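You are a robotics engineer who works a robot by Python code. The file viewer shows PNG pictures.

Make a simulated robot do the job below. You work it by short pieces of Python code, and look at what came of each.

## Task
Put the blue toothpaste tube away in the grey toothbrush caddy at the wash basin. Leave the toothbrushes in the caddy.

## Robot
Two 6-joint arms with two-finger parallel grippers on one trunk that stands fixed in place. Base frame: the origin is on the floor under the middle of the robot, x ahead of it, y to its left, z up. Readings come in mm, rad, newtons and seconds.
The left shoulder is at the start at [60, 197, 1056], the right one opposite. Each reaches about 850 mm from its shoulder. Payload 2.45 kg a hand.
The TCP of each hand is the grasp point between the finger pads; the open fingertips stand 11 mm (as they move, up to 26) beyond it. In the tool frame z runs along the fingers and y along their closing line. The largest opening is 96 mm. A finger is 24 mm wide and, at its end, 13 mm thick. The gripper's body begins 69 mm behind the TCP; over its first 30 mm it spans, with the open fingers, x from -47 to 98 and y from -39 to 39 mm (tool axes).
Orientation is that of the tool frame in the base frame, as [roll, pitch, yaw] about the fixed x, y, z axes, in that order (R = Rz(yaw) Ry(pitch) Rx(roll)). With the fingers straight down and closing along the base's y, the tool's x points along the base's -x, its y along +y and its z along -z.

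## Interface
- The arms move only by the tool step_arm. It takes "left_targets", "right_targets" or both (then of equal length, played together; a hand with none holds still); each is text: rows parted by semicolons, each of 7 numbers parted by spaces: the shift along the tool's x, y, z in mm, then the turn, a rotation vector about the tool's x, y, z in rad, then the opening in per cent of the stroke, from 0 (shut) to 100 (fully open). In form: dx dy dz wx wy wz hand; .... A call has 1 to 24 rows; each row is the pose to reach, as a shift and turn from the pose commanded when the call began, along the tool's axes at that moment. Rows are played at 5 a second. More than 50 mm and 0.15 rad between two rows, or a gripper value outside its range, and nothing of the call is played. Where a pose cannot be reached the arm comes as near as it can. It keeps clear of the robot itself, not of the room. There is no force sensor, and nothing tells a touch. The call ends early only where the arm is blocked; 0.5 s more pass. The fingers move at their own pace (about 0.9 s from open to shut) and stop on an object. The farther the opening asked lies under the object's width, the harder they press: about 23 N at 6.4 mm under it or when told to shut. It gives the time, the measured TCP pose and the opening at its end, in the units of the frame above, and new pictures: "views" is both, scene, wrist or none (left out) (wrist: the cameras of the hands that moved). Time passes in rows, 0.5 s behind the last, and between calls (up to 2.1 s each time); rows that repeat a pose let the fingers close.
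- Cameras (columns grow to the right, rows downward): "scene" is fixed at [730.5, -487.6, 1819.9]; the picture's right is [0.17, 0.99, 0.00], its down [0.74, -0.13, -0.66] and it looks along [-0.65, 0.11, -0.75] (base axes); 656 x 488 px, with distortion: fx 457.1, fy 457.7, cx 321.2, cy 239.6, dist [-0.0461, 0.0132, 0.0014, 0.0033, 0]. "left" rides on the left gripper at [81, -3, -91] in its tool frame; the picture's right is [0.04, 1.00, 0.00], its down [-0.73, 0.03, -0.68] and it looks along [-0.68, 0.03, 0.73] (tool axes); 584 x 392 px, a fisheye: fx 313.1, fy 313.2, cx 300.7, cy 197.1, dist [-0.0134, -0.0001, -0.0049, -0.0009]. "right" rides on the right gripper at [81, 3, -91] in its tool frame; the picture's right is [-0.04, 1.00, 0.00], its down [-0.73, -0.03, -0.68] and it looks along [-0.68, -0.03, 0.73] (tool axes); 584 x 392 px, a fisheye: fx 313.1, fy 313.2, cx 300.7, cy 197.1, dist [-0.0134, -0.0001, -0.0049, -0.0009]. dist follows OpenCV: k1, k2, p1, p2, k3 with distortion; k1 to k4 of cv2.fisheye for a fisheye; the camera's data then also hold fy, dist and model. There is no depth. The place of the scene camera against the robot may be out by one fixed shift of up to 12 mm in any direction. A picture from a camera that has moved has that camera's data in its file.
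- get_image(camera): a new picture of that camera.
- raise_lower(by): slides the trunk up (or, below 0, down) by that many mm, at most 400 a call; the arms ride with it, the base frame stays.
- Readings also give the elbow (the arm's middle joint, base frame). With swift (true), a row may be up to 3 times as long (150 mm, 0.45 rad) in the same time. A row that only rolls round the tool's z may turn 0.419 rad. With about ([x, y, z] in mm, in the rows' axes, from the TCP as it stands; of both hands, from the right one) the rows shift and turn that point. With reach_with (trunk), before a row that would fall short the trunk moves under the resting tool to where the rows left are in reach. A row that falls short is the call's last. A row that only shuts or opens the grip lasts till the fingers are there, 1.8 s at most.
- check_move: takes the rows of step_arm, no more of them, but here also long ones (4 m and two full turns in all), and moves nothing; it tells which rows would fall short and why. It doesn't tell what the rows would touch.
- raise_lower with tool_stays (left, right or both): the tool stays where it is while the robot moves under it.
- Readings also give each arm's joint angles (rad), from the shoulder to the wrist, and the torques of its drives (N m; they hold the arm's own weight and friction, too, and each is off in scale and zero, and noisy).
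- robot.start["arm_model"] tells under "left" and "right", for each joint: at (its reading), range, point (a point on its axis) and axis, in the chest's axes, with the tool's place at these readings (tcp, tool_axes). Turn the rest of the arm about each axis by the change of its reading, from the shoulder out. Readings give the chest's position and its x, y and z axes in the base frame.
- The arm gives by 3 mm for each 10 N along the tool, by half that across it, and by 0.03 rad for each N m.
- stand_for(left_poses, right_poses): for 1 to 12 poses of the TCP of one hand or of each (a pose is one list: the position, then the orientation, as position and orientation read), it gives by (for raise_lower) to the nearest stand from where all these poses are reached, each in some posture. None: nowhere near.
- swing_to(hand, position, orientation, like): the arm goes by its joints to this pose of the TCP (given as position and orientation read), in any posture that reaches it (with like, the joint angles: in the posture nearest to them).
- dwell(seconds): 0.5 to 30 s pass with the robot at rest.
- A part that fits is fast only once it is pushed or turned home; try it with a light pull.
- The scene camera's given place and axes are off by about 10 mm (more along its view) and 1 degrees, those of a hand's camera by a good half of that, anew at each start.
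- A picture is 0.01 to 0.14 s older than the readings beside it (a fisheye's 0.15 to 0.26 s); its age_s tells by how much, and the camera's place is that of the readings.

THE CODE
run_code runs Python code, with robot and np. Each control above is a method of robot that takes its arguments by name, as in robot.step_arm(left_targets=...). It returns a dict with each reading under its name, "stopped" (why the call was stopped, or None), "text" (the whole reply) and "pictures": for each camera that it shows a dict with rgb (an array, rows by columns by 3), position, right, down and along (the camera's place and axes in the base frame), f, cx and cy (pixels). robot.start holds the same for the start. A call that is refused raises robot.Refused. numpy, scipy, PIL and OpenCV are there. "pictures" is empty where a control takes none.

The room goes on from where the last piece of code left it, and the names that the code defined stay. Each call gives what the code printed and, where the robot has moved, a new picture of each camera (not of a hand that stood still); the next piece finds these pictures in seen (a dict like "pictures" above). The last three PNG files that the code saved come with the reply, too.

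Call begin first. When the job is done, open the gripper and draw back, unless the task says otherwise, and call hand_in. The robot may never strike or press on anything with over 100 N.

Request:
begin()

```text
The code runs in /workdir/runs/start0.
time_s: 0.0
left_position: [303.9, -8.1, 1308.6]
left_orientation: [3.141, 0.003, -3.141]
left_grip_width: 96.1
left_joint angles: [-0.972, 0.368, 0.0, 1.059, -0.216, 1.997, 0.911]
left_joint torques: [-2.44, -8.02, 0.16, -5.4, 0.03, -0.05, 0.05]
left_elbow: [147.9, 182.5, 1380.5]
right_position: [291.8, -326.2, 1296.4]
right_orientation: [-3.141, 0.0, 3.139]
right_grip_width: 96.2
right_joint angles: [-0.159, -0.148, 0.0, 1.321, -0.38, 1.998, 0.005]
right_joint torques: [-1.64, -3.04, 0.23, -4.35, 0.05, -0.12, -0.08]
right_elbow: [46.9, -314.7, 1371.3]
trunk travel left (down, up): [-531.0, 59.0]
chest position: [0.9, 1.7, 1054.5]
chest axes: [[1.0, -0.0004, -0.0003], [0.0004, 1.0, 0.0], [0.0003, 0.0, 1.0]]
at 0 s; pictures: scene, right, left
```

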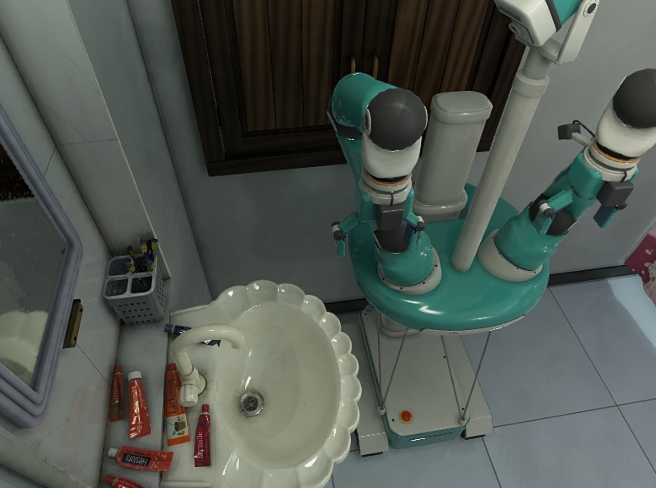

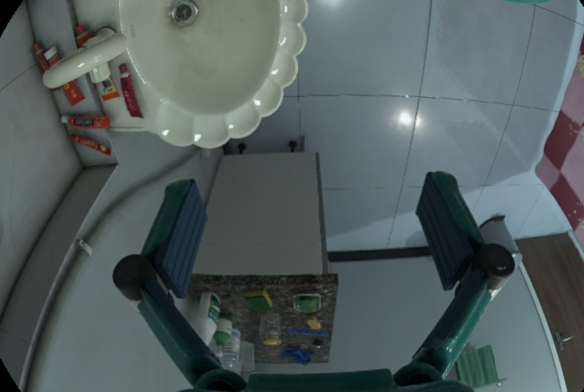

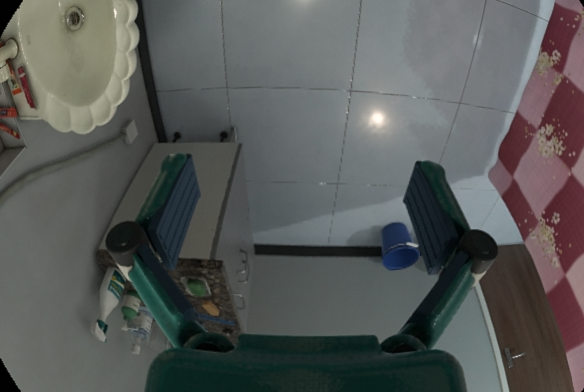

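```python
import json, cv2
from PIL import Image
s=robot.start
print(s.keys())
print(json.dumps(s['arm_model'],indent=0,default=str)[:4000].replace('\n',' '))
for k,p in s['pictures'].items():
    print(k,{a:(b if a!='rgb' else b.shape) for a,b in p.items()})
im=s['pictures']['scene']['rgb']
c=cv2.resize(im[220:488,80:380],None,fx=4,fy=4,interpolation=cv2.INTER_CUBIC)
Image.fromarray(c).save('a.png')
```

```text
dict_keys(['stopped', 'text', 'time_s', 'left_position', 'left_orientation', 'left_grip_width', 'left_joint angles', 'left_joint torques', 'left_elbow', 'right_position', 'right_orientation', 'right_grip_width', 'right_joint angles', 'right_joint torques', 'right_elbow', 'trunk travel left (down, up)', 'chest position', 'chest axes', 'pictures', 'arm_model'])
{ "left": { "at": [ -0.97232, 0.36774, 0.0, 1.05941, -0.21607, 1.99631, 0.91124 ], "range": [ [ -2.25147, 2.25147 ], [ -1.46608, 2.05949 ], [ 0.0, 0.0 ], [ 0.03491, 2.56563 ], [ -2.86234, 2.86234 ], [ -2.00713, 2.00713 ], [ -3.00197, 3.00197 ] ], "point": [ [ 59.7, 143.0, -147.0 ], [ 59.7, 197.2, 1.5 ], [ 80.0, 201.3, 99.8 ], [ 146.1, 180.9, 326.5 ], [ 194.1, 131.3, 395.9 ], [ 302.2, -8.2, 476.4 ], [ 302.4, -8.2, 406.4 ] ], "axis": [ [ -0.0003, 0.3429, 0.9394 ], [ 0.8262, 0.5293, -0.193 ], [ 0.0, 0.0, 0.0 ], [ 0.8262, 0.5293, -0.193 ], [ -0.5575, 0.7189, -0.4151 ], [ 0.7896, 0.6136, 0.0022 ], [ -0.0032, 0.0006, 1.0 ] ], "slides": [ false, false, false, false, false, false, false ], "tcp": [ 302.9, -8.3, 254.8 ], "tool_axes": [ [ -1.0, -0.0009, -0.0032 ], [ -0.0009, 1.0, -0.0006 ], [ 0.0032, -0.0006, -1.0 ] ] }, "right": { "at": [ -0.15882, -0.14765, 0.0, 1.32034, -0.38083, 1.99788, 0.00524 ], "range": [ [ -2.25147, 2.25147 ], [ -1.46608, 2.05949 ], [ 0.0, 0.0 ], [ 0.03491, 2.56563 ], [ -2.86234, 2.86234 ],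 [ -2.00713, 2.00713 ], [ -3.00197, 3.00197 ] ], "point": [ [ 59.7, -142.9, -147.0 ], [ 59.7, -197.2, 1.5 ], [ 45.1, -233.4, 94.0 ], [ 45.6, -314.6, 316.7 ], [ 115.1, -327.5, 384.5 ], [ 291.6, -326.7, 464.9 ], [ 291.6, -326.7, 394.9 ] ], "axis": [ [ 0.0003, 0.3429, -0.9394 ], [ -0.1583, 0.9275, 0.3385 ], [ 0.0, 0.0, 0.0 ], [ -0.1583, 0.9275, 0.3385 ], [ 0.9101, 0.0041, 0.4144 ], [ -0.0046, 1.0, 0.0002 ], [ 0.0003, 0.0002, -1.0 ] ], "slides": [ false, false, false, false, false, false, false ], "tcp": [ 291.7, -326.7, 243.3 ], "tool_axes": [ [ -1.0, 0.0006, -0.0003 ], [ 0.0006, 1.0, 0.0002 ], [ 0.0003, 0.0002, -1.0 ] ] } }
scene {'position': array([ 730.5, -487.6, 1819.9]), 'right': array([0.171 , 0.9853, 0.    ]), 'down': array([ 0.7403, -0.1285, -0.6599]), 'along': array([-0.6502,  0.1129, -0.7513]), 'f': 457.1, 'cx': 321.2, 'cy': 239.6, 'fy': 457.7, 'dist': array([-0.0461,  0.0132,  0.0014,  0.0033,  0.    ]), 'model': 'radial', 'age_s': 0.118, 'rgb': (488, 656, 3)}
right {'position': array([ 212.7, -322.9, 1385.5]), 'right': array([3.950e-02, 9.993e-01, 1.000e-04]), 'down': array([ 0.7343, -0.0292,  0.6782]), 'along': array([ 0.6776, -0.0268, -0.7349]), 'f': 313.1, 'cx': 300.7, 'cy': 197.1, 'fy': 313.2, 'dist': array([-0.0134, -0.0001, -0.0049, -0.0009]), 'model': 'fisheye', 'age_s': 0.185, 'rgb': (392, 584, 3)}
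left {'position': array([ 224.8,  -11.3, 1399. ]), 'right': array([-4.060e-02,  9.992e-01, -9.000e-04]), 'down': array([0.7317, 0.0303, 0.6809]), 'along': array([ 0.6804,  0.027 , -0.7324]), 'f': 313.1, 'cx': 300.7, 'cy': 197.1, 'fy': 313.2, 'dist': array([-0.0134, -0.0001, -0.0049, -0.0009]), 'model': 'fisheye', 'age_s': 0.17, 'rgb': (392, 584, 3)}
at 0 s; pictures: a.png
```

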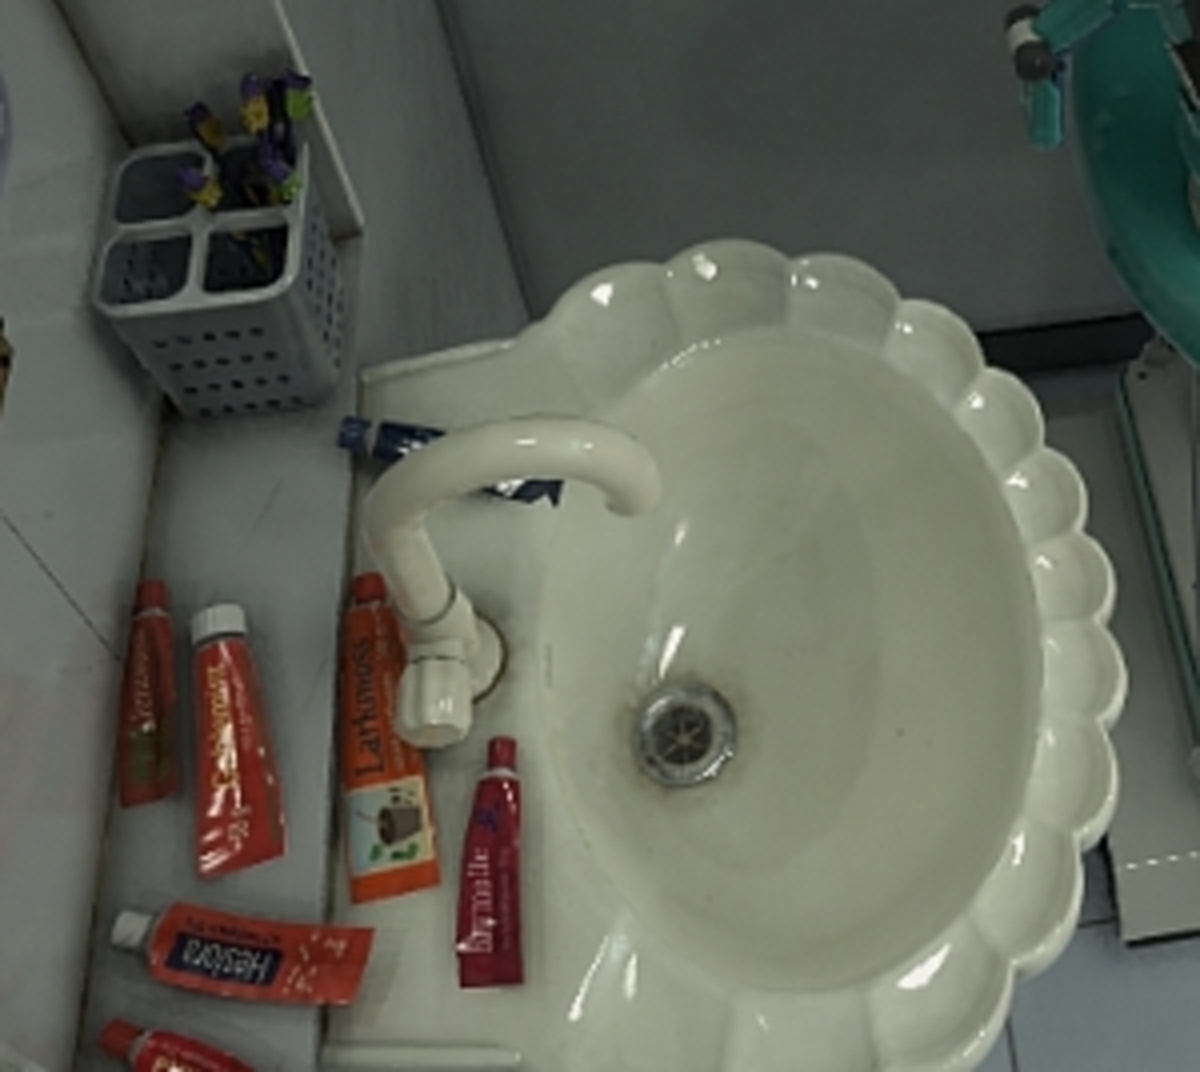

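```python
from scipy.spatial.transform import Rotation as Rot
def ray(p,u,v):
    K=np.array([[p['f'],0,p['cx']],[0,p.get('fy',p['f']),p['cy']],[0,0,1.]])
    pt=np.array([[[u,v]]],float)
    if p['model']=='fisheye':
        xd=(u-p['cx'])/p['f']; yd=(v-p['cy'])/p['fy']; td=np.hypot(xd,yd); t=td; k=p['dist']
        for _ in range(30):
            t=td/(1+k[0]*t**2+k[1]*t**4+k[2]*t**6+k[3]*t**8)
        c=np.array([np.sin(t)*xd/max(td,1e-9),np.sin(t)*yd/max(td,1e-9),np.cos(t)])
    else:
        x,y=cv2.undistortPoints(pt,K,np.array(p['dist'],float))[0,0]; c=np.array([x,y,1.])
    d=c[0]*np.array(p['right'])+c[1]*np.array(p['down'])+c[2]*np.array(p['along'])
    return np.array(p['position'],float),d/np.linalg.norm(d)
def proj(p,P):
    q=np.array(P,float)-p['position']; c=np.array([q@p['right'],q@p['down'],q@p['along']])
    k=p['dist']
    if p['model']=='fisheye':
        r=np.hypot(c[0],c[1]); t=np.arctan2(r,c[2]); td=t*(1+k[0]*t**2+k[1]*t**4+k[2]*t**6+k[3]*t**8)
        return np.array([p['cx']+p['f']*td*c[0]/r,p['cy']+p['fy']*td*c[1]/r])
    x,y=c[0]/c[2],c[1]/c[2]; r2=x*x+y*y; f=1+k[0]*r2+k[1]*r2**2+k[4]*r2**3
    xd=x*f+2*k[2]*x*y+k[3]*(r2+2*x*x); yd=y*f+k[2]*(r2+2*y*y)+2*k[3]*x*y
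    return np.array([p['cx']+p['f']*xd,p['cy']+p['fy']*yd])
def tri(obs):
    A=np.zeros((3,3));b=np.zeros(3);rs=[]
    for p,u,v in obs:
        o,d=ray(p,u,v);M=np.eye(3)-np.outer(d,d);A+=M;b+=M@o;rs.append((o,M))
    P=np.linalg.solve(A,b)
    return P.round(1),[round(float(np.linalg.norm(M@(P-o))),1) for o,M in rs]
def onz(p,u,v,z):
    o,d=ray(p,u,v);return (o+d*(z-o[2])/d[2]).round(1)
def crop(p,box,k=4,name='a.png',grid=True,gain=1.0):
    x0,y0,x1,y1=box
    im=p['rgb'] if isinstance(p,dict) else p
    c=cv2.resize(np.ascontiguousarray(im[y0:y1,x0:x1]),None,fx=k,fy=k,interpolation=cv2.INTER_CUBIC)
    c=np.clip(c.astype(float)*gain,0,255).astype(np.uint8)
    if grid:
        st=20 if (x1-x0)>100 else 10
        for x in range((x0+st-1)//st*st,x1,st):
            X=int((x-x0+.5)*k);cv2.line(c,(X,0),(X,8),(255,255,0),1);cv2.putText(c,str(x),(X-12,20),0,0.38,(255,255,0),1)
        for y in range((y0+st-1)//st*st,y1,st):
            Y=int((y-y0+.5)*k);cv2.line(c,(0,Y),(8,Y),(255,255,0),1);cv2.putText(c,str(y),(10,Y+4),0,0.38,(255,255,0),1)
    Image.fromarray(c).save(name)
S0=s['pictures']['scene'];R0=s['pictures']['right'];L0=s['pictures']['left']
print('drain',tri([(S0,251,403),(R0,184,12),(L0,75,18)]))
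print('redcap',tri([(S0,205.5,406),(R0,123,67)]))
print('redtail',tri([(S0,202.5,466),(R0,135,116)]))
print('hes cap',tri([(S0,112,452),(R0,65,120)]))
print('hes tail',tri([(S0,172,461),(R0,108,122)]))
crop(R0,(0,0,320,200),4)
```

```text
drain (array([ 279.7, -577.1,  712.1]), [11.2, 6.2, 6.8])
redcap (array([ 338.5, -656.6,  885.9]), [7.8, 7.8])
redtail (array([ 449.8, -668.5,  873.6]), [5.2, 5.2])
hes cap (array([ 411.3, -830.5,  909.7]), [8.7, 8.7])
hes tail (array([ 440.4, -720.2,  900.6]), [5.9, 5.9])
at 0 s; pictures: a.png
```

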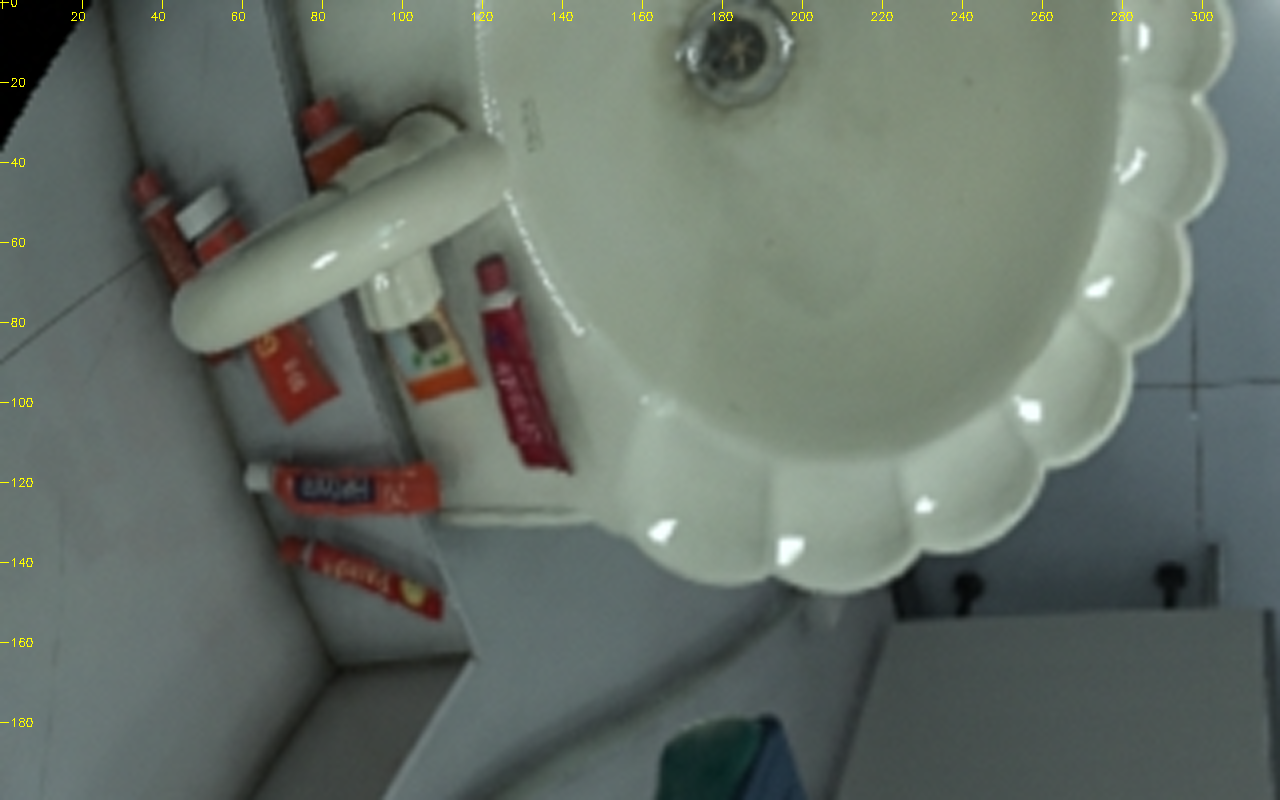

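```python
for n,(u,v),z in [('bluecap',(167,328.5),885),('bluetail',(220,343),875),('caddy bot L',(126,324),885),('caddy bot R',(162,320),885),('caddy top NL',(105,296),1000),('caddy top NR',(154,293),1000),('caddy top FL',(110,257),1000),('caddy top FR',(156,254),1000),('ledge wall',(120,322),885),('ledge wall',(100,480),885),('ledge edge',(170,315),885),('ledge edge',(161,480),885),('tap base',(198,385),875),('rim',(266,280),875),('rim',(362,390),875)]:
    print(n,onz(S0,u,v,z))
print('spout top',tri([(S0,220,328),(R0,70,68)]))
crop(S0,(0,0,328,330),3,gain=1.5)
```

```text
bluecap [ 132.  -750.9  885. ]
bluetail [ 184.9 -630.1  875. ]
caddy bot L [ 103.5 -848.6  885. ]
caddy bot R [ 106.6 -763.9  885. ]
caddy top NL [ 100.8 -857.7 1000. ]
caddy top NR [ 110.8 -751.  1000. ]
caddy top FL [ -10.8 -861.1 1000. ]
caddy top FR [  -1.4 -753.8 1000. ]
ledge wall [  95.5 -863.6  885. ]
ledge wall [ 444.7 -864.5  885. ]
ledge edge [  95.6 -745.4  885. ]
ledge edge [ 462.8 -749.   885. ]
tap base [ 279.2 -680.7  875. ]
rim [  23.9 -508.3  875. ]
rim [ 349.3 -333.1  875. ]
spout top (array([ 274. , -597.8, 1082.8]), [0.1, 0.1])
at 0 s; pictures: a.png
```

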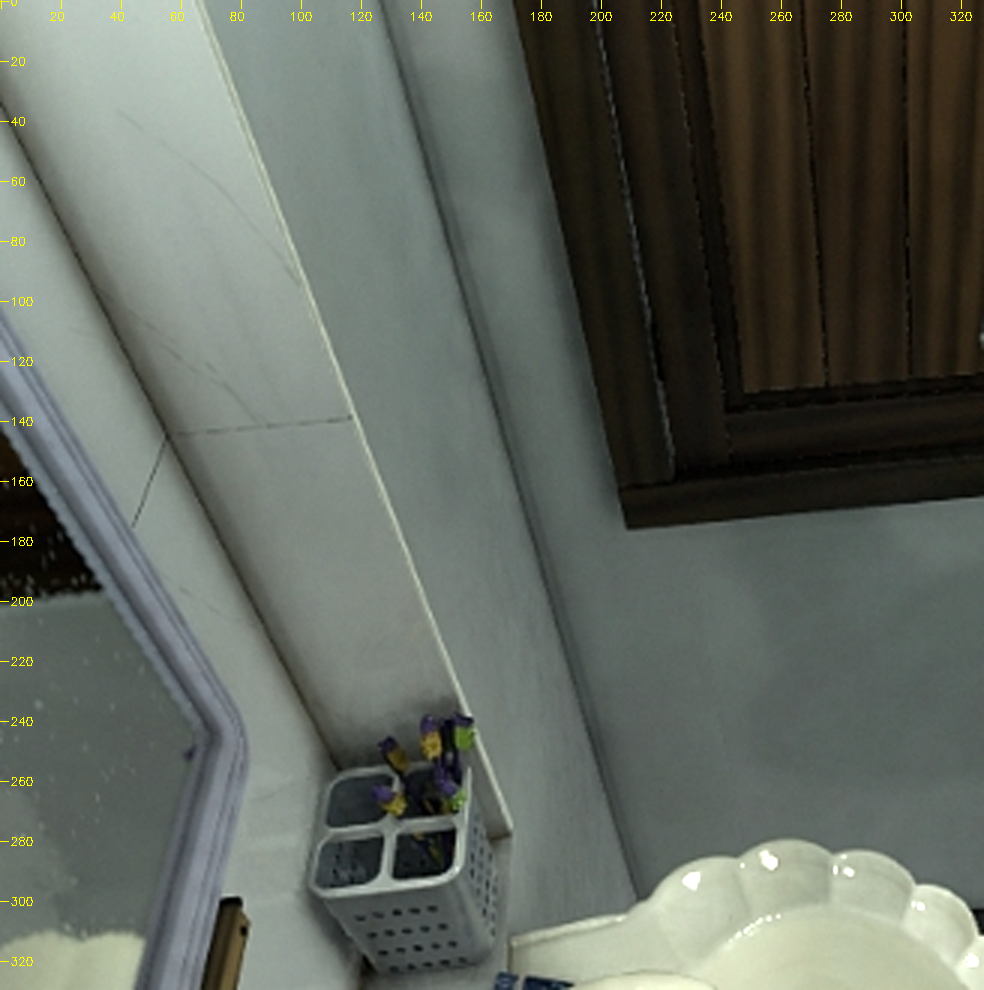

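```python
state=dict(robot.start)
def upd(r):
    global state
    for k,v in r.items():
        if k!='pictures': state[k]=v
    return r
def cur(h='right'):
    return np.array(state[h+'_position'],float),Rot.from_euler('xyz',state[h+'_orientation']).as_matrix()
def frame(z,x):
    z=np.array(z,float);z/=np.linalg.norm(z);x=np.array(x,float);x-=z*(x@z);x/=np.linalg.norm(x)
    return np.column_stack([x,np.cross(z,x),z])
GR={'right':100,'left':100}
def rows_for(wps,h='right',step=40,rs=0.12,g=None):
    P0,R0_=cur(h);g=GR[h] if g is None else g
    rows=[];Pa,Ra=P0,R0_
    for P,R in wps:
        P=np.array(P,float);R=Ra if R is None else R
        w=Rot.from_matrix(Ra.T@R).as_rotvec()
        n=max(1,int(np.ceil(max(np.linalg.norm(P-Pa)/step,np.linalg.norm(w)/rs))))
        for i in range(1,n+1):
            Pi=Pa+(P-Pa)*i/n;Ri=Ra@Rot.from_rotvec(w*i/n).as_matrix()
            rows.append(list(R0_.T@(Pi-P0))+list(Rot.from_matrix(R0_.T@Ri).as_rotvec())+[g])
        Pa,Ra=P,R
    return rows
def txt(rows): return '; '.join(' '.join('%.4f'%v for v in r) for r in rows)
def show(h='right'):
    P,R=cur(h)
    print('t',state['time_s'],'stop',state.get('stopped'),'P',P,'x',R[:,0].round(3),'z',R[:,2].round(3),'w',state[h+'_grip_width'])
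    print('  q',state[h+'_joint angles'],'tq',state[h+'_joint torques'],'elb',state[h+'_elbow'],'chest',state['chest position'])
def chk(wps,h='right',**k):
    r=robot.check_move(**{h+'_targets':txt(rows_for(wps,h,**k))});print(r['text']);return r
def go(wps,h='right',views='none',**k):
    rows=rows_for(wps,h,**k)
    assert len(rows)<=24,len(rows)
    r=upd(robot.step_arm(**{h+'_targets':txt(rows)},views=views))
    if k.get('g') is not None: GR[h]=k['g']
    show(h);return r
def grip(g,h='right',n=1):
    r=upd(robot.step_arm(**{h+'_targets':txt([[0]*6+[g]]*n)}));GR[h]=g;show(h);return r
def pic(c='right'):
    r=robot.get_image(camera=c);return r['pictures'][c]
Rv=frame([0,0,-1],[0,1,0])
chk([([140,-500,1200],Rv)])
```

```text
every row is in reach
at 0 s; pictures: scene
```

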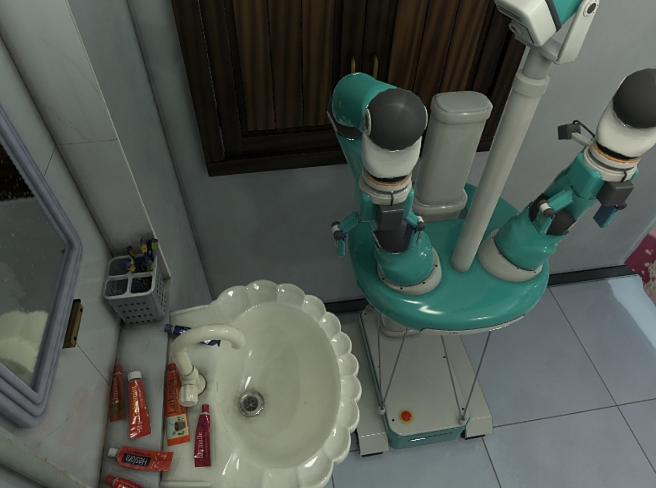

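```python
from scipy.optimize import least_squares
AM=s['arm_model']
def fk(q,h='right',chest=None):
    m=AM[h];T=np.eye(4);pts=[]
    for i in range(7):
        p=np.array(m['point'][i]);pts.append((T@np.r_[p,1])[:3])
        a=np.array(m['axis'][i])
        if np.linalg.norm(a)<.5: continue
        Ri=Rot.from_rotvec(a/np.linalg.norm(a)*(q[i]-m['at'][i])).as_matrix()
        Ti=np.eye(4);Ti[:3,:3]=Ri;Ti[:3,3]=p-Ri@p;T=T@Ti
    c=np.array(state['chest position'] if chest is None else chest)
    return (T@np.r_[m['tcp'],1])[:3]+c,T[:3,:3]@np.array(m['tool_axes']).T,np.array(pts)+c
def ik(P,R,q0=None,h='right',chest=None):
    q0=np.array(state[h+'_joint angles'] if q0 is None else q0,float);idx=[0,1,3,4,5,6]
    rg=np.array(AM[h]['range'])[idx]
    def f(x):
        q=q0.copy();q[idx]=x;p,r,_=fk(q,h,chest)
        return np.r_[p-P,200*Rot.from_matrix(r.T@R).as_rotvec()]
    o=least_squares(f,np.clip(q0[idx],rg[:,0]+1e-3,rg[:,1]-1e-3),bounds=(rg[:,0],rg[:,1]))
    q=q0.copy();q[idx]=o.x;return q,np.linalg.norm(o.fun)
print(onz(S0,340,314,0),onz(S0,600,280,0))
q,e=ik(np.array([140,-500,1200]),Rv);print(q.round(2),e,fk(q)[2].round())
```

```text
[-377.6 -206.8    0. ] [-346.3 1103.9    0. ]
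[ 1.11 -0.35  0.    1.61 -0.15  1.57  0.44] 2.40642171300301e-13 [[  61. -141.  908.]
 [  60. -195. 1056.]
 [  45. -199. 1155.]
 [  24. -239. 1388.]
 [  58. -324. 1422.]
 [ 140. -500. 1422.]
 [ 140. -500. 1352.]]
at 0 s; pictures: none, as the robot has not moved
```

```python
r=go([([140,-500,1200],Rv)])
V1=pic()
crop(V1,(140,0,460,260),4,gain=1.3)
```

```text
t 3.4 stop None P [ 141.  -501.2 1200.2] x [-0.     1.    -0.003] z [-0.001 -0.003 -1.   ] w 96.2
  q [1.105, -0.353, 0.0, 1.613, -0.155, 1.566, 0.44] tq [-0.37, -6.0, 0.17, -5.49, 0.02, -0.15, -0.03] elb [23.4, -242.5, 1388.5] chest [0.7, 1.9, 1054.5]
at 3 s; pictures: scene, right, a.png
```

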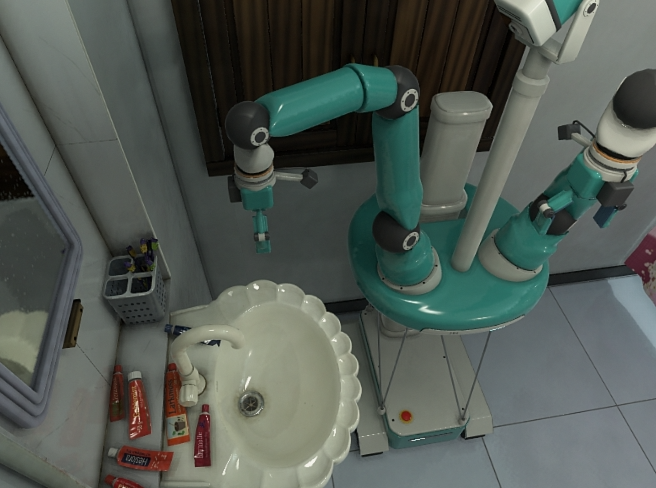

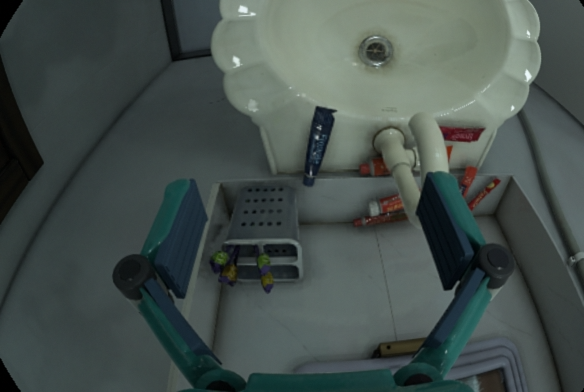

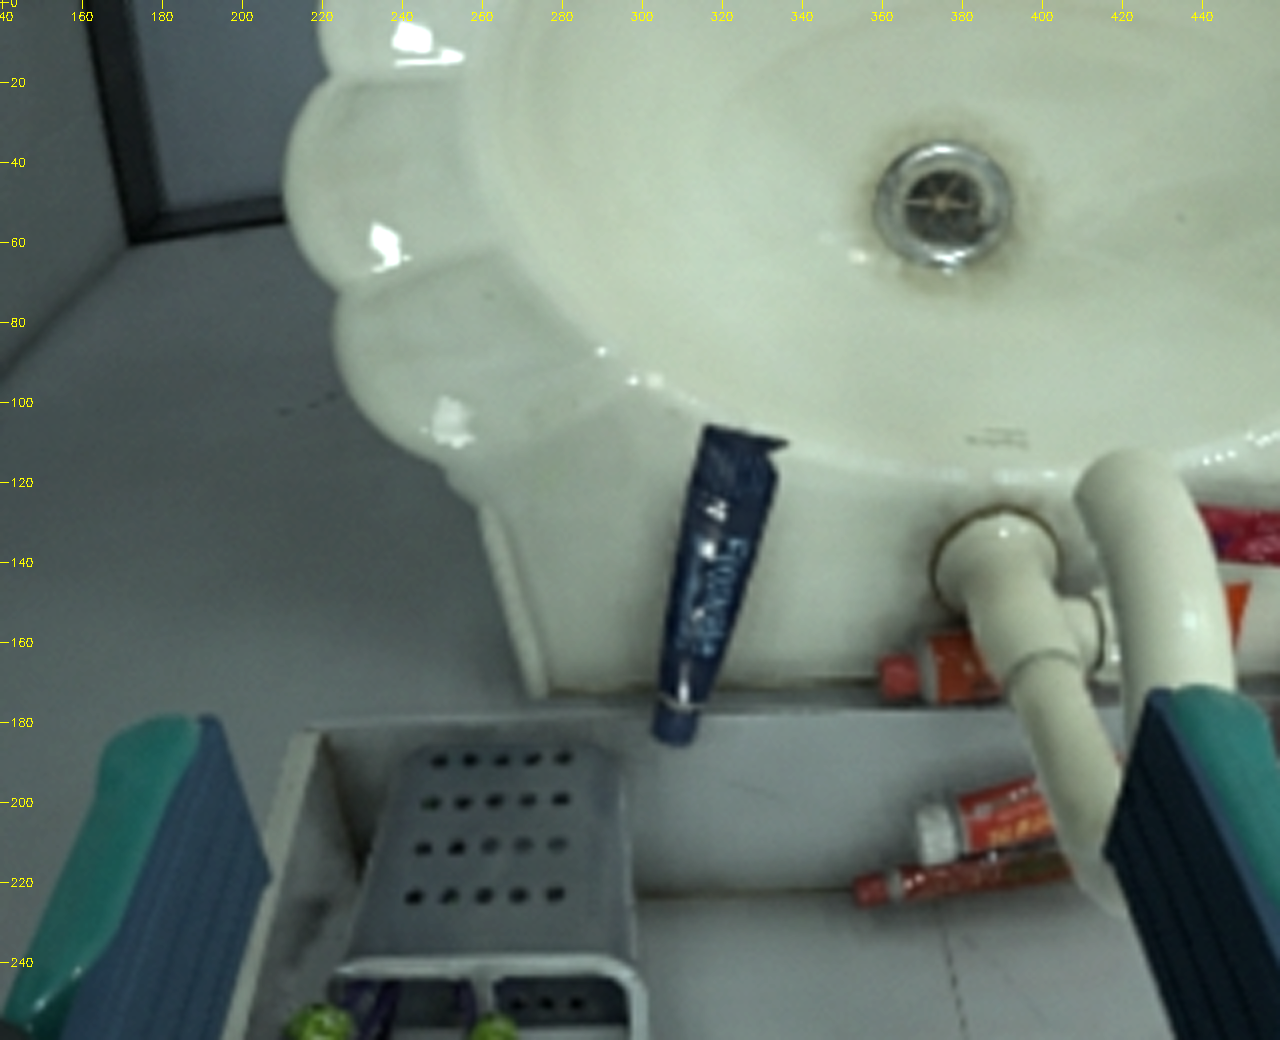

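```python
r=go([([60,-620,1200],Rv)]); robot.dwell(seconds=0.5); V2=pic()
r=go([([150,-600,1040],Rv)]); robot.dwell(seconds=0.5); V3=pic()
crop(V2,(200,20,480,320),4,'a.png',gain=1.4)
crop(V3,(140,20,420,340),4,'b.png',gain=1.4)
crop(V1,(190,90,350,300),6,'c.png',gain=1.4)
```

```text
t 5.4 stop None P [  59.6 -619.  1199.6] x [-0.002  1.     0.004] z [-0.001  0.004 -1.   ] w 96.2
  q [1.566, -0.023, 0.0, 1.154, -0.002, 1.665, 0.003] tq [0.05, -10.52, 0.17, -5.45, 0.02, -0.11, -0.05] elb [61.7, -335.9, 1364.6] chest [0.8, 1.5, 1054.5]
t 7.5 stop None P [ 150.3 -600.5 1042.9] x [-0.     1.     0.004] z [-0.001  0.004 -1.   ] w 96.2
  q [1.281, -0.007, 0.0, 1.7, -0.11, 1.119, 0.319] tq [-0.24, -10.53, 0.12, -5.42, 0.12, -0.09, -0.11] elb [69.9, -340.6, 1361.5] chest [0.6, 1.8, 1054.6]
at 8 s; pictures: scene, right, a.png, b.png, c.png
```

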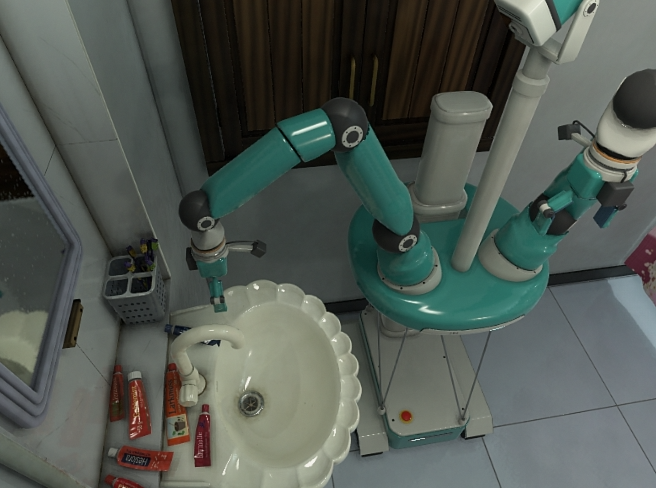

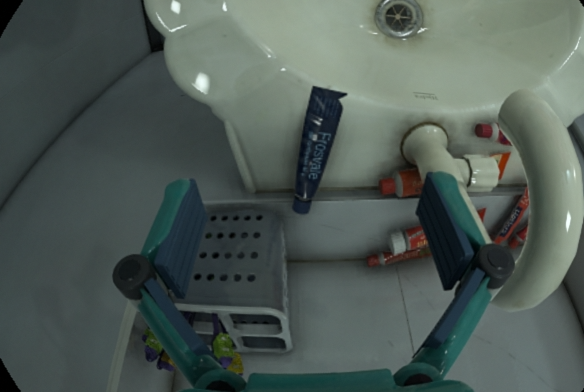

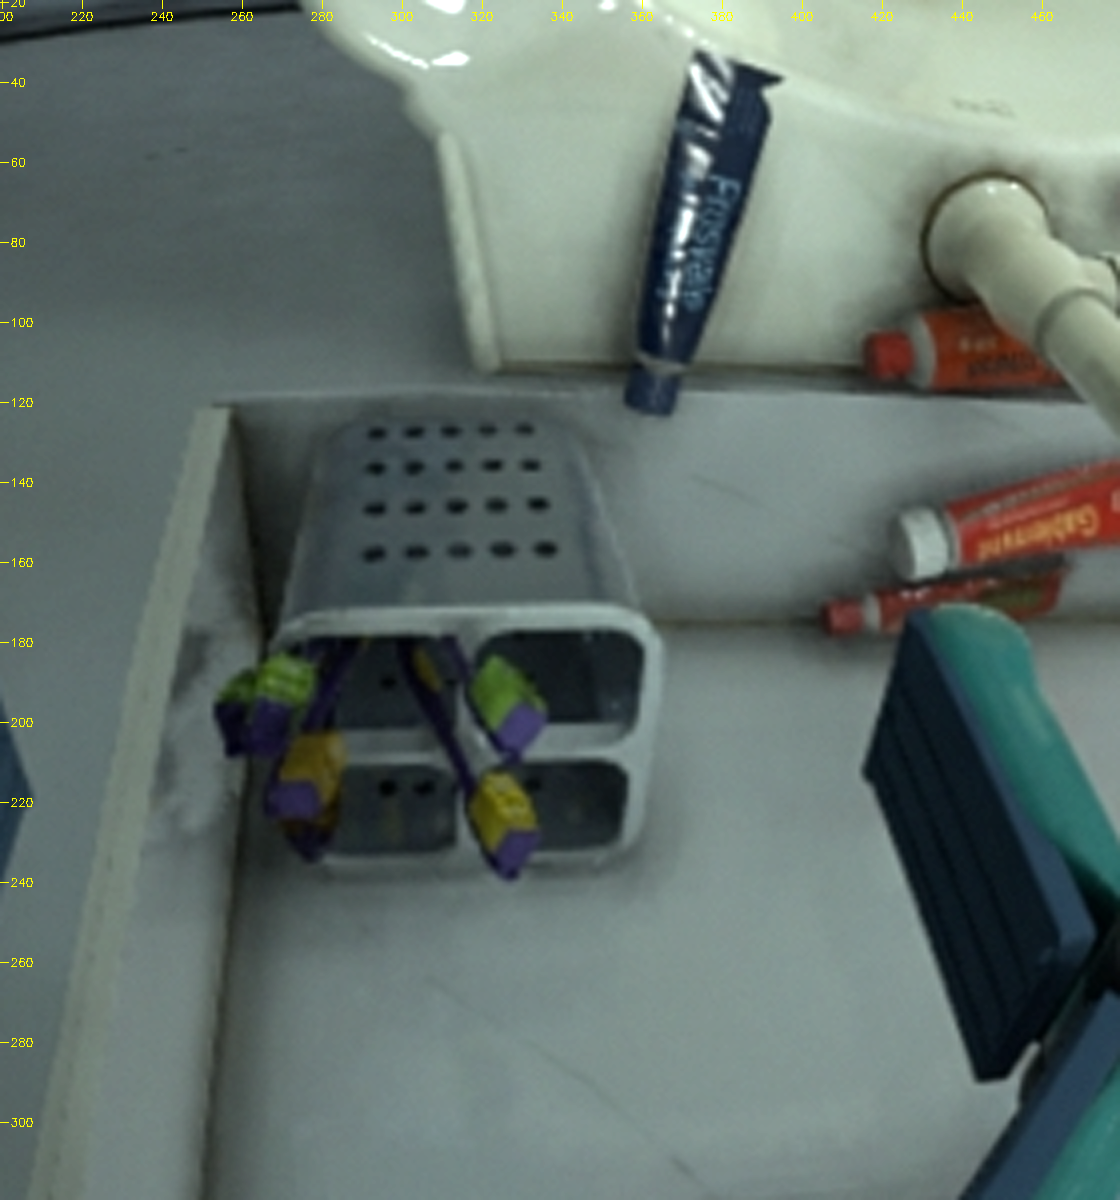

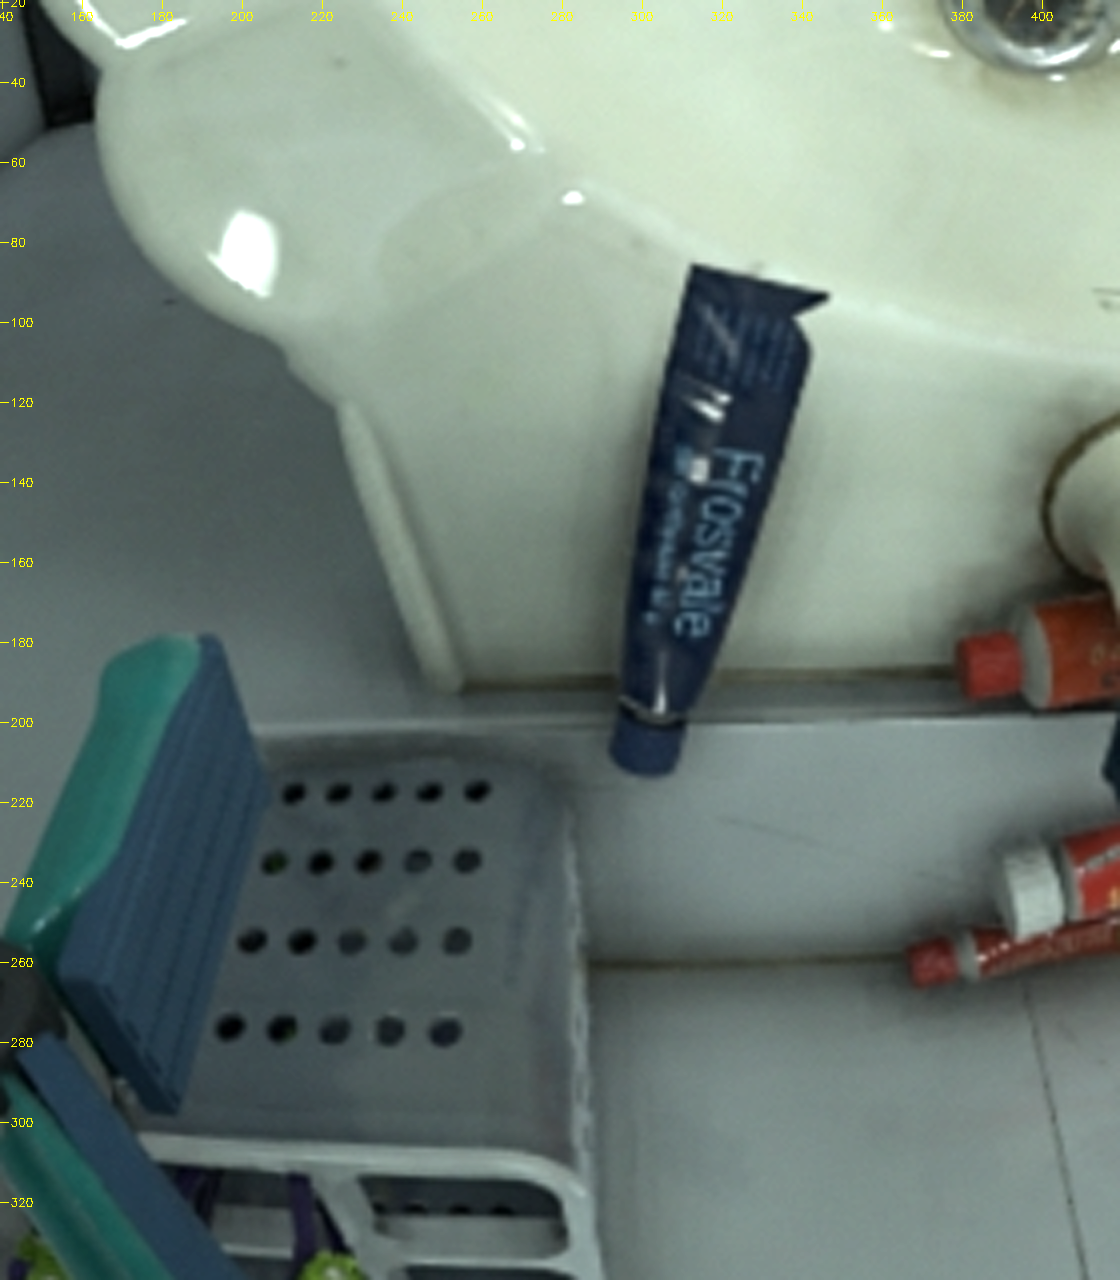

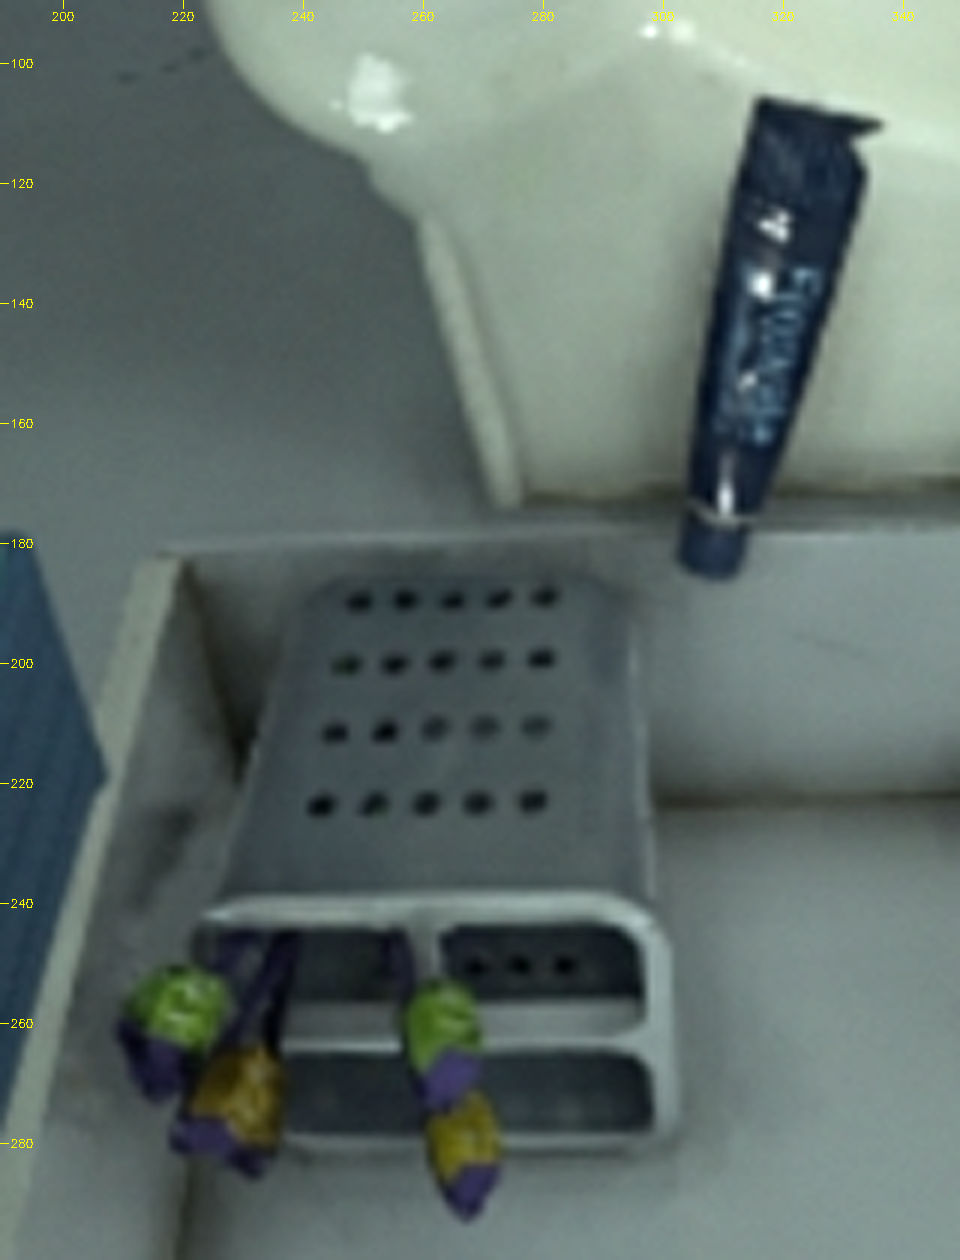

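```python
VS={'V1':V1,'V2':V2,'V3':V3,'R0':R0}
OBS={
'tailA':[('V1',315.8,105.7),('V2',373.5,32),('V3',312.5,85.5)],
'tailB':[('V1',336.5,110.3),('V2',395,39),('V3',346.8,93.5)],
'neck':[('V1',309.5,175.8),('V2',364.3,111.3),('V3',303,198.5)],
'hTR':[('V1',278.3,223),('V2',335.8,156.7),('V3',250.5,277.3)],
'hTL':[('V1',243,223.7),('V2',293,157.8),('V3',197.3,276.5)],
'hBR':[('V1',280.3,188.8),('V2',331,126.5),('V3',258.8,217)],
'hBL':[('V1',249.3,189.5),('V2',293.8,127.5),('V3',212.8,217.8)],
'basincorner':[('V1',275,173.5),('V2',321.5,111.5),('V3',251.5,192)],
'recesscorner':[('V1',220,183),('V2',256,121)],
'orangecap':[('V1',364,168.5),('V2',421.5,108),('V3',387,186),('R0',79.5,29)],
'redcap':[('V1',356.5,222),('V2',410,173.5),('V3',372.5,260),('R0',36,46)],
'whitecap':[('V1',374,208),('V2',430.5,155),('V3',397.5,242.5),('R0',50,52)],
'drain':[('V1',375,50.3),('V3',398.5,16),('R0',184,12)],
'greenbrush':[('V1',265,268.5),('V2',330,202)],
'yellowbrush':[('V1',267.5,289),('V2',328,233)],
'cross':[('V2',317,206),('V1',263,261)],
}
for k,o in OBS.items(): print(k,tri([(VS[n],u,v) for n,u,v in o]))
for n in VS: print(n,VS[n]['position'])
```

```text
tailA (array([ 160.5, -631.2,  856.6]), [2.2, 0.4, 1.8])
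tailB (array([ 192.3, -639.5,  857.5]), [2.4, 0.3, 2.3])
neck (array([ 147.5, -741.4,  890.4]), [2.1, 0.2, 2.3])
hTR (array([  98.8, -760.5,  975. ]), [1.7, 0.1, 1.6])
hTL (array([  45.9, -760.6,  975.2]), [2.2, 0.3, 2.1])
hBR (array([  98.6, -763.3,  895.2]), [2.5, 0.5, 1.9])
hBL (array([  45. , -764.8,  893. ]), [2.2, 0.4, 2.1])
basincorner (array([  87.4, -756.8,  860.7]), [1.7, 0.6, 2.0])
recesscorner (array([ -11. , -758.6,  878.4]), [0.2, 0.2])
orangecap (array([ 243.5, -745.6,  866.1]), [3.8, 0.6, 3.3, 4.3])
redcap (array([ 237.5, -859.2,  886.8]), [4.2, 0.9, 2.8, 3.8])
whitecap (array([ 263.5, -815.5,  893.7]), [2.6, 1.1, 2.3, 3.6])
drain (array([ 288.3, -589.6,  680.2]), [4.8, 3.6, 2.2])
greenbrush (array([  85. , -756.6, 1058.7]), [1.0, 1.0])
yellowbrush (array([  83.6, -796. , 1066.5]), [0.6, 0.6])
cross (array([  72.6, -807.4, 1011. ]), [1.9, 1.9])
V1 [ 144.4 -419.1 1287.2]
V2 [  65.2 -537.5 1289.6]
V3 [ 155.5 -520.  1131.4]
R0 [ 212.7 -322.9 1385.5]
at 8 s; pictures: none, as the robot has not moved
```

```python
def tiltframe(az,th,cam='low'):
    # az: heading of the fingers (deg, base), th: tilt from straight down
    h=np.array([np.cos(np.radians(az)),np.sin(np.radians(az)),0]);t=np.radians(th)
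    z=h*np.sin(t)+np.array([0,0,-1])*np.cos(t)
    up=h*np.cos(t)+np.array([0,0,1])*np.sin(t)
    return frame(z,up if cam=='top' else -up)
def allik(P,R,chest=None,n=25):
    rg=np.array(AM['right']['range']);out=[];rs=np.random.RandomState(0)
    for i in range(n):
        q,e=ik(np.array(P,float),R,rs.uniform(rg[:,0],rg[:,1]),chest=chest)
        if e<1 and not any(np.abs(q-o).max()<.05 for o in out): out.append(q)
    return out
for th in (30,45,55):
  for cam in ('low','top'):
    for q in allik([170,-662,868],tiltframe(-105,th,cam),n=12): print('grasp',th,cam,q.round(2),fk(q)[2][[3,5]].round().tolist())
for az in (-90,-135,-150,-160):
  for th in (45,60):
   for cam in ('top','low'):
    for q in allik([97,-833,1045],tiltframe(az,th,cam),n=12): print('ins',az,th,cam,q.round(2),fk(q)[2][[3,5]].round().tolist())
```

```text
grasp 30 low [ 1.18  0.32  0.    2.05 -1.6   0.42  2.1 ] [[113.0, -422.0, 1300.0], [199.0, -555.0, 1060.0]]
grasp 30 low [ 1.18  0.32  0.    2.05  1.55 -0.42 -1.04] [[113.0, -422.0, 1300.0], [199.0, -555.0, 1060.0]]
grasp 30 top [ 1.18  0.32  0.    2.05 -1.59  0.42 -1.04] [[113.0, -422.0, 1300.0], [199.0, -555.0, 1060.0]]
grasp 30 top [ 1.18  0.32  0.    2.05  1.55 -0.42  2.1 ] [[113.0, -422.0, 1300.0], [199.0, -555.0, 1060.0]]
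grasp 45 low [ 1.12  0.38  0.    2.19 -2.15  0.72  2.71] [[129.0, -430.0, 1288.0], [211.0, -511.0, 1025.0]]
grasp 45 low [ 1.12  0.38  0.    2.19  0.99 -0.72 -0.43] [[129.0, -429.0, 1288.0], [211.0, -511.0, 1025.0]]
grasp 45 top [ 1.12  0.38  0.    2.19 -2.15  0.72 -0.43] [[129.0, -429.0, 1288.0], [211.0, -511.0, 1025.0]]
grasp 45 top [ 1.12  0.38  0.    2.19  0.99 -0.72  2.71] [[129.0, -429.0, 1288.0], [211.0, -511.0, 1025.0]]
grasp 55 low [ 1.08  0.46  0.    2.24 -2.28  0.98  2.89] [[144.0, -442.0, 1270.0], [217.0, -487.0, 995.0]]
grasp 55 low [ 1.08  0.46  0.    2.24  0.86 -0.98 -0.25] [[144.0, -442.0, 1270.0], [217.0, -487.0, 995.0]]
grasp 55 top [ 1.08  0.46  0.    2.24 -2.28  0.98 -0.25] [[144.0, -442.0, 1270.0], [217.0, -487.0, 995.0]]
grasp 55 top [ 1.08  0.46  0.    2.24  0.86 -0.98  2.89] [[144.0, -442.0, 1270.0], [217.0, -487.0, 995.0]]
ins -90 45 top [ 1.48  0.25  0.    1.5  -0.31  0.28 -2.81] [[71.0, -413.0, 1313.0], [97.0, -676.0, 1202.0]]
ins -90 45 top [ 1.48  0.25  0.    1.5   2.83 -0.28  0.34] [[71.0, -413.0, 1313.0], [97.0, -676.0, 1202.0]]
ins -90 45 low [ 1.48  0.25  0.    1.5  -0.31  0.28  0.34] [[71.0, -413.0, 1313.0], [97.0, -676.0, 1202.0]]
ins -90 45 low [ 1.48  0.25  0.    1.5   2.83 -0.28 -2.8 ] [[71.0, -413.0, 1313.0], [97.0, -676.0, 1202.0]]
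ins -90 60 top [ 1.48  0.22  0.    1.73 -2.7   0.22 -0.41] [[70.0, -406.0, 1319.0], [97.0, -641.0, 1156.0]]
ins -90 60 top [ 1.48  0.22  0.    1.73  0.44 -0.22  2.73] [[70.0, -406.0, 1319.0], [97.0, -641.0, 1156.0]]
ins -90 60 low [ 1.48  0.22  0.    1.73 -2.7   0.22  2.73] [[70.0, -406.0, 1319.0], [97.0, -641.0, 1156.0]]
ins -90 60 low [ 1.48  0.22  0.    1.73  0.44 -0.22 -0.41] [[70.0, -406.0, 1319.0], [97.0, -641.0, 1156.0]]
ins -135 45 top [ 1.25  0.47  0.    1.1  -0.96  1.03 -1.64] [[118.0, -456.0, 1261.0], [208.0, -722.0, 1202.0]]
ins -135 45 top [ 1.25  0.47  0.    1.1   2.18 -1.03  1.5 ] [[118.0, -456.0, 1262.0], [208.0, -722.0, 1202.0]]
ins -135 45 low [ 1.25  0.47  0.    1.1  -0.96  1.03  1.5 ] [[118.0, -456.0, 1261.0], [208.0, -722.0, 1202.0]]
ins -135 45 low [ 1.25  0.47  0.    1.1   2.18 -1.03 -1.64] [[118.0, -456.0, 1261.0], [208.0, -722.0, 1202.0]]
ins -135 60 top [ 1.2   0.47  0.    1.28 -1.37  1.04 -1.26] [[127.0, -452.0, 1263.0], [233.0, -697.0, 1156.0]]
ins -135 60 top [ 1.2   0.47  0.    1.28  1.77 -1.04  1.88] [[127.0, -452.0, 1263.0], [233.0, -697.0, 1156.0]]
ins -135 60 low [ 1.2   0.47  0.    1.28 -1.37  1.04  1.88] [[127.0, -452.0, 1263.0], [233.0, -697.0, 1156.0]]
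ins -135 60 low [ 1.19  0.47  0.    1.28  1.77 -1.04 -1.26] [[127.0, -452.0, 1263.0], [233.0, -697.0, 1156.0]]
ins -150 45 top [ 1.22  0.65  0.    0.75 -0.92  1.33 -1.58] [[139.0, -483.0, 1212.0], [233.0, -755.0, 1202.0]]
ins -150 45 top [ 1.22  0.65  0.    0.75  2.22 -1.33  1.56] [[139.0, -483.0, 1212.0], [233.0, -755.0, 1202.0]]
ins -150 45 top [-1.92 -1.34  0.    0.75 -0.93 -1.84  0.92] [[169.0, -514.0, 1058.0], [233.0, -755.0, 1202.0]]
ins -150 45 low [ 1.22  0.65  0.    0.75 -0.92  1.33  1.56] [[139.0, -483.0, 1212.0], [233.0, -755.0, 1202.0]]
ins -150 45 low [ 1.22  0.65  0.    0.75  2.22 -1.33 -1.58] [[139.0, -483.0, 1212.0], [233.0, -755.0, 1202.0]]
ins -150 60 top [ 1.17  0.65  0.    0.92 -1.23  1.33 -1.33] [[151.0, -479.0, 1214.0], [263.0, -737.0, 1156.0]]
ins -150 60 top [ 1.17  0.65  0.    0.92  1.91 -1.33  1.81] [[151.0, -479.0, 1214.0], [263.0, -737.0, 1156.0]]
ins -150 60 low [ 1.17  0.65  0.    0.92 -1.23  1.33  1.81] [[151.0, -479.0, 1213.0], [263.0, -737.0, 1156.0]]
ins -150 60 low [ 1.17  0.65  0.    0.92  1.91 -1.33 -1.33] [[151.0, -479.0, 1213.0], [263.0, -737.0, 1156.0]]
ins -160 60 top [ 1.16  0.87  0.    0.46 -1.18  1.57 -1.47] [[171.0, -501.0, 1145.0], [277.0, -767.0, 1156.0]]
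ins -160 60 top [ 1.16  0.87  0.    0.46  1.96 -1.57  1.67] [[171.0, -501.0, 1145.0], [277.0, -767.0, 1156.0]]
ins -160 60 top [-1.98 -1.3   0.    0.46 -1.22 -1.75  1.2 ] [[184.0, -508.0, 1075.0], [277.0, -767.0, 1156.0]]
ins -160 60 low [ 1.16  0.87  0.    0.46 -1.18  1.57  1.67] [[171.0, -501.0, 1145.0], [277.0, -767.0, 1156.0]]
ins -160 60 low [ 1.16  0.87  0.    0.46  1.96 -1.57 -1.47] [[171.0, -501.0, 1145.0], [277.0, -767.0, 1156.0]]
at 8 s; pictures: none, as the robot has not moved
```

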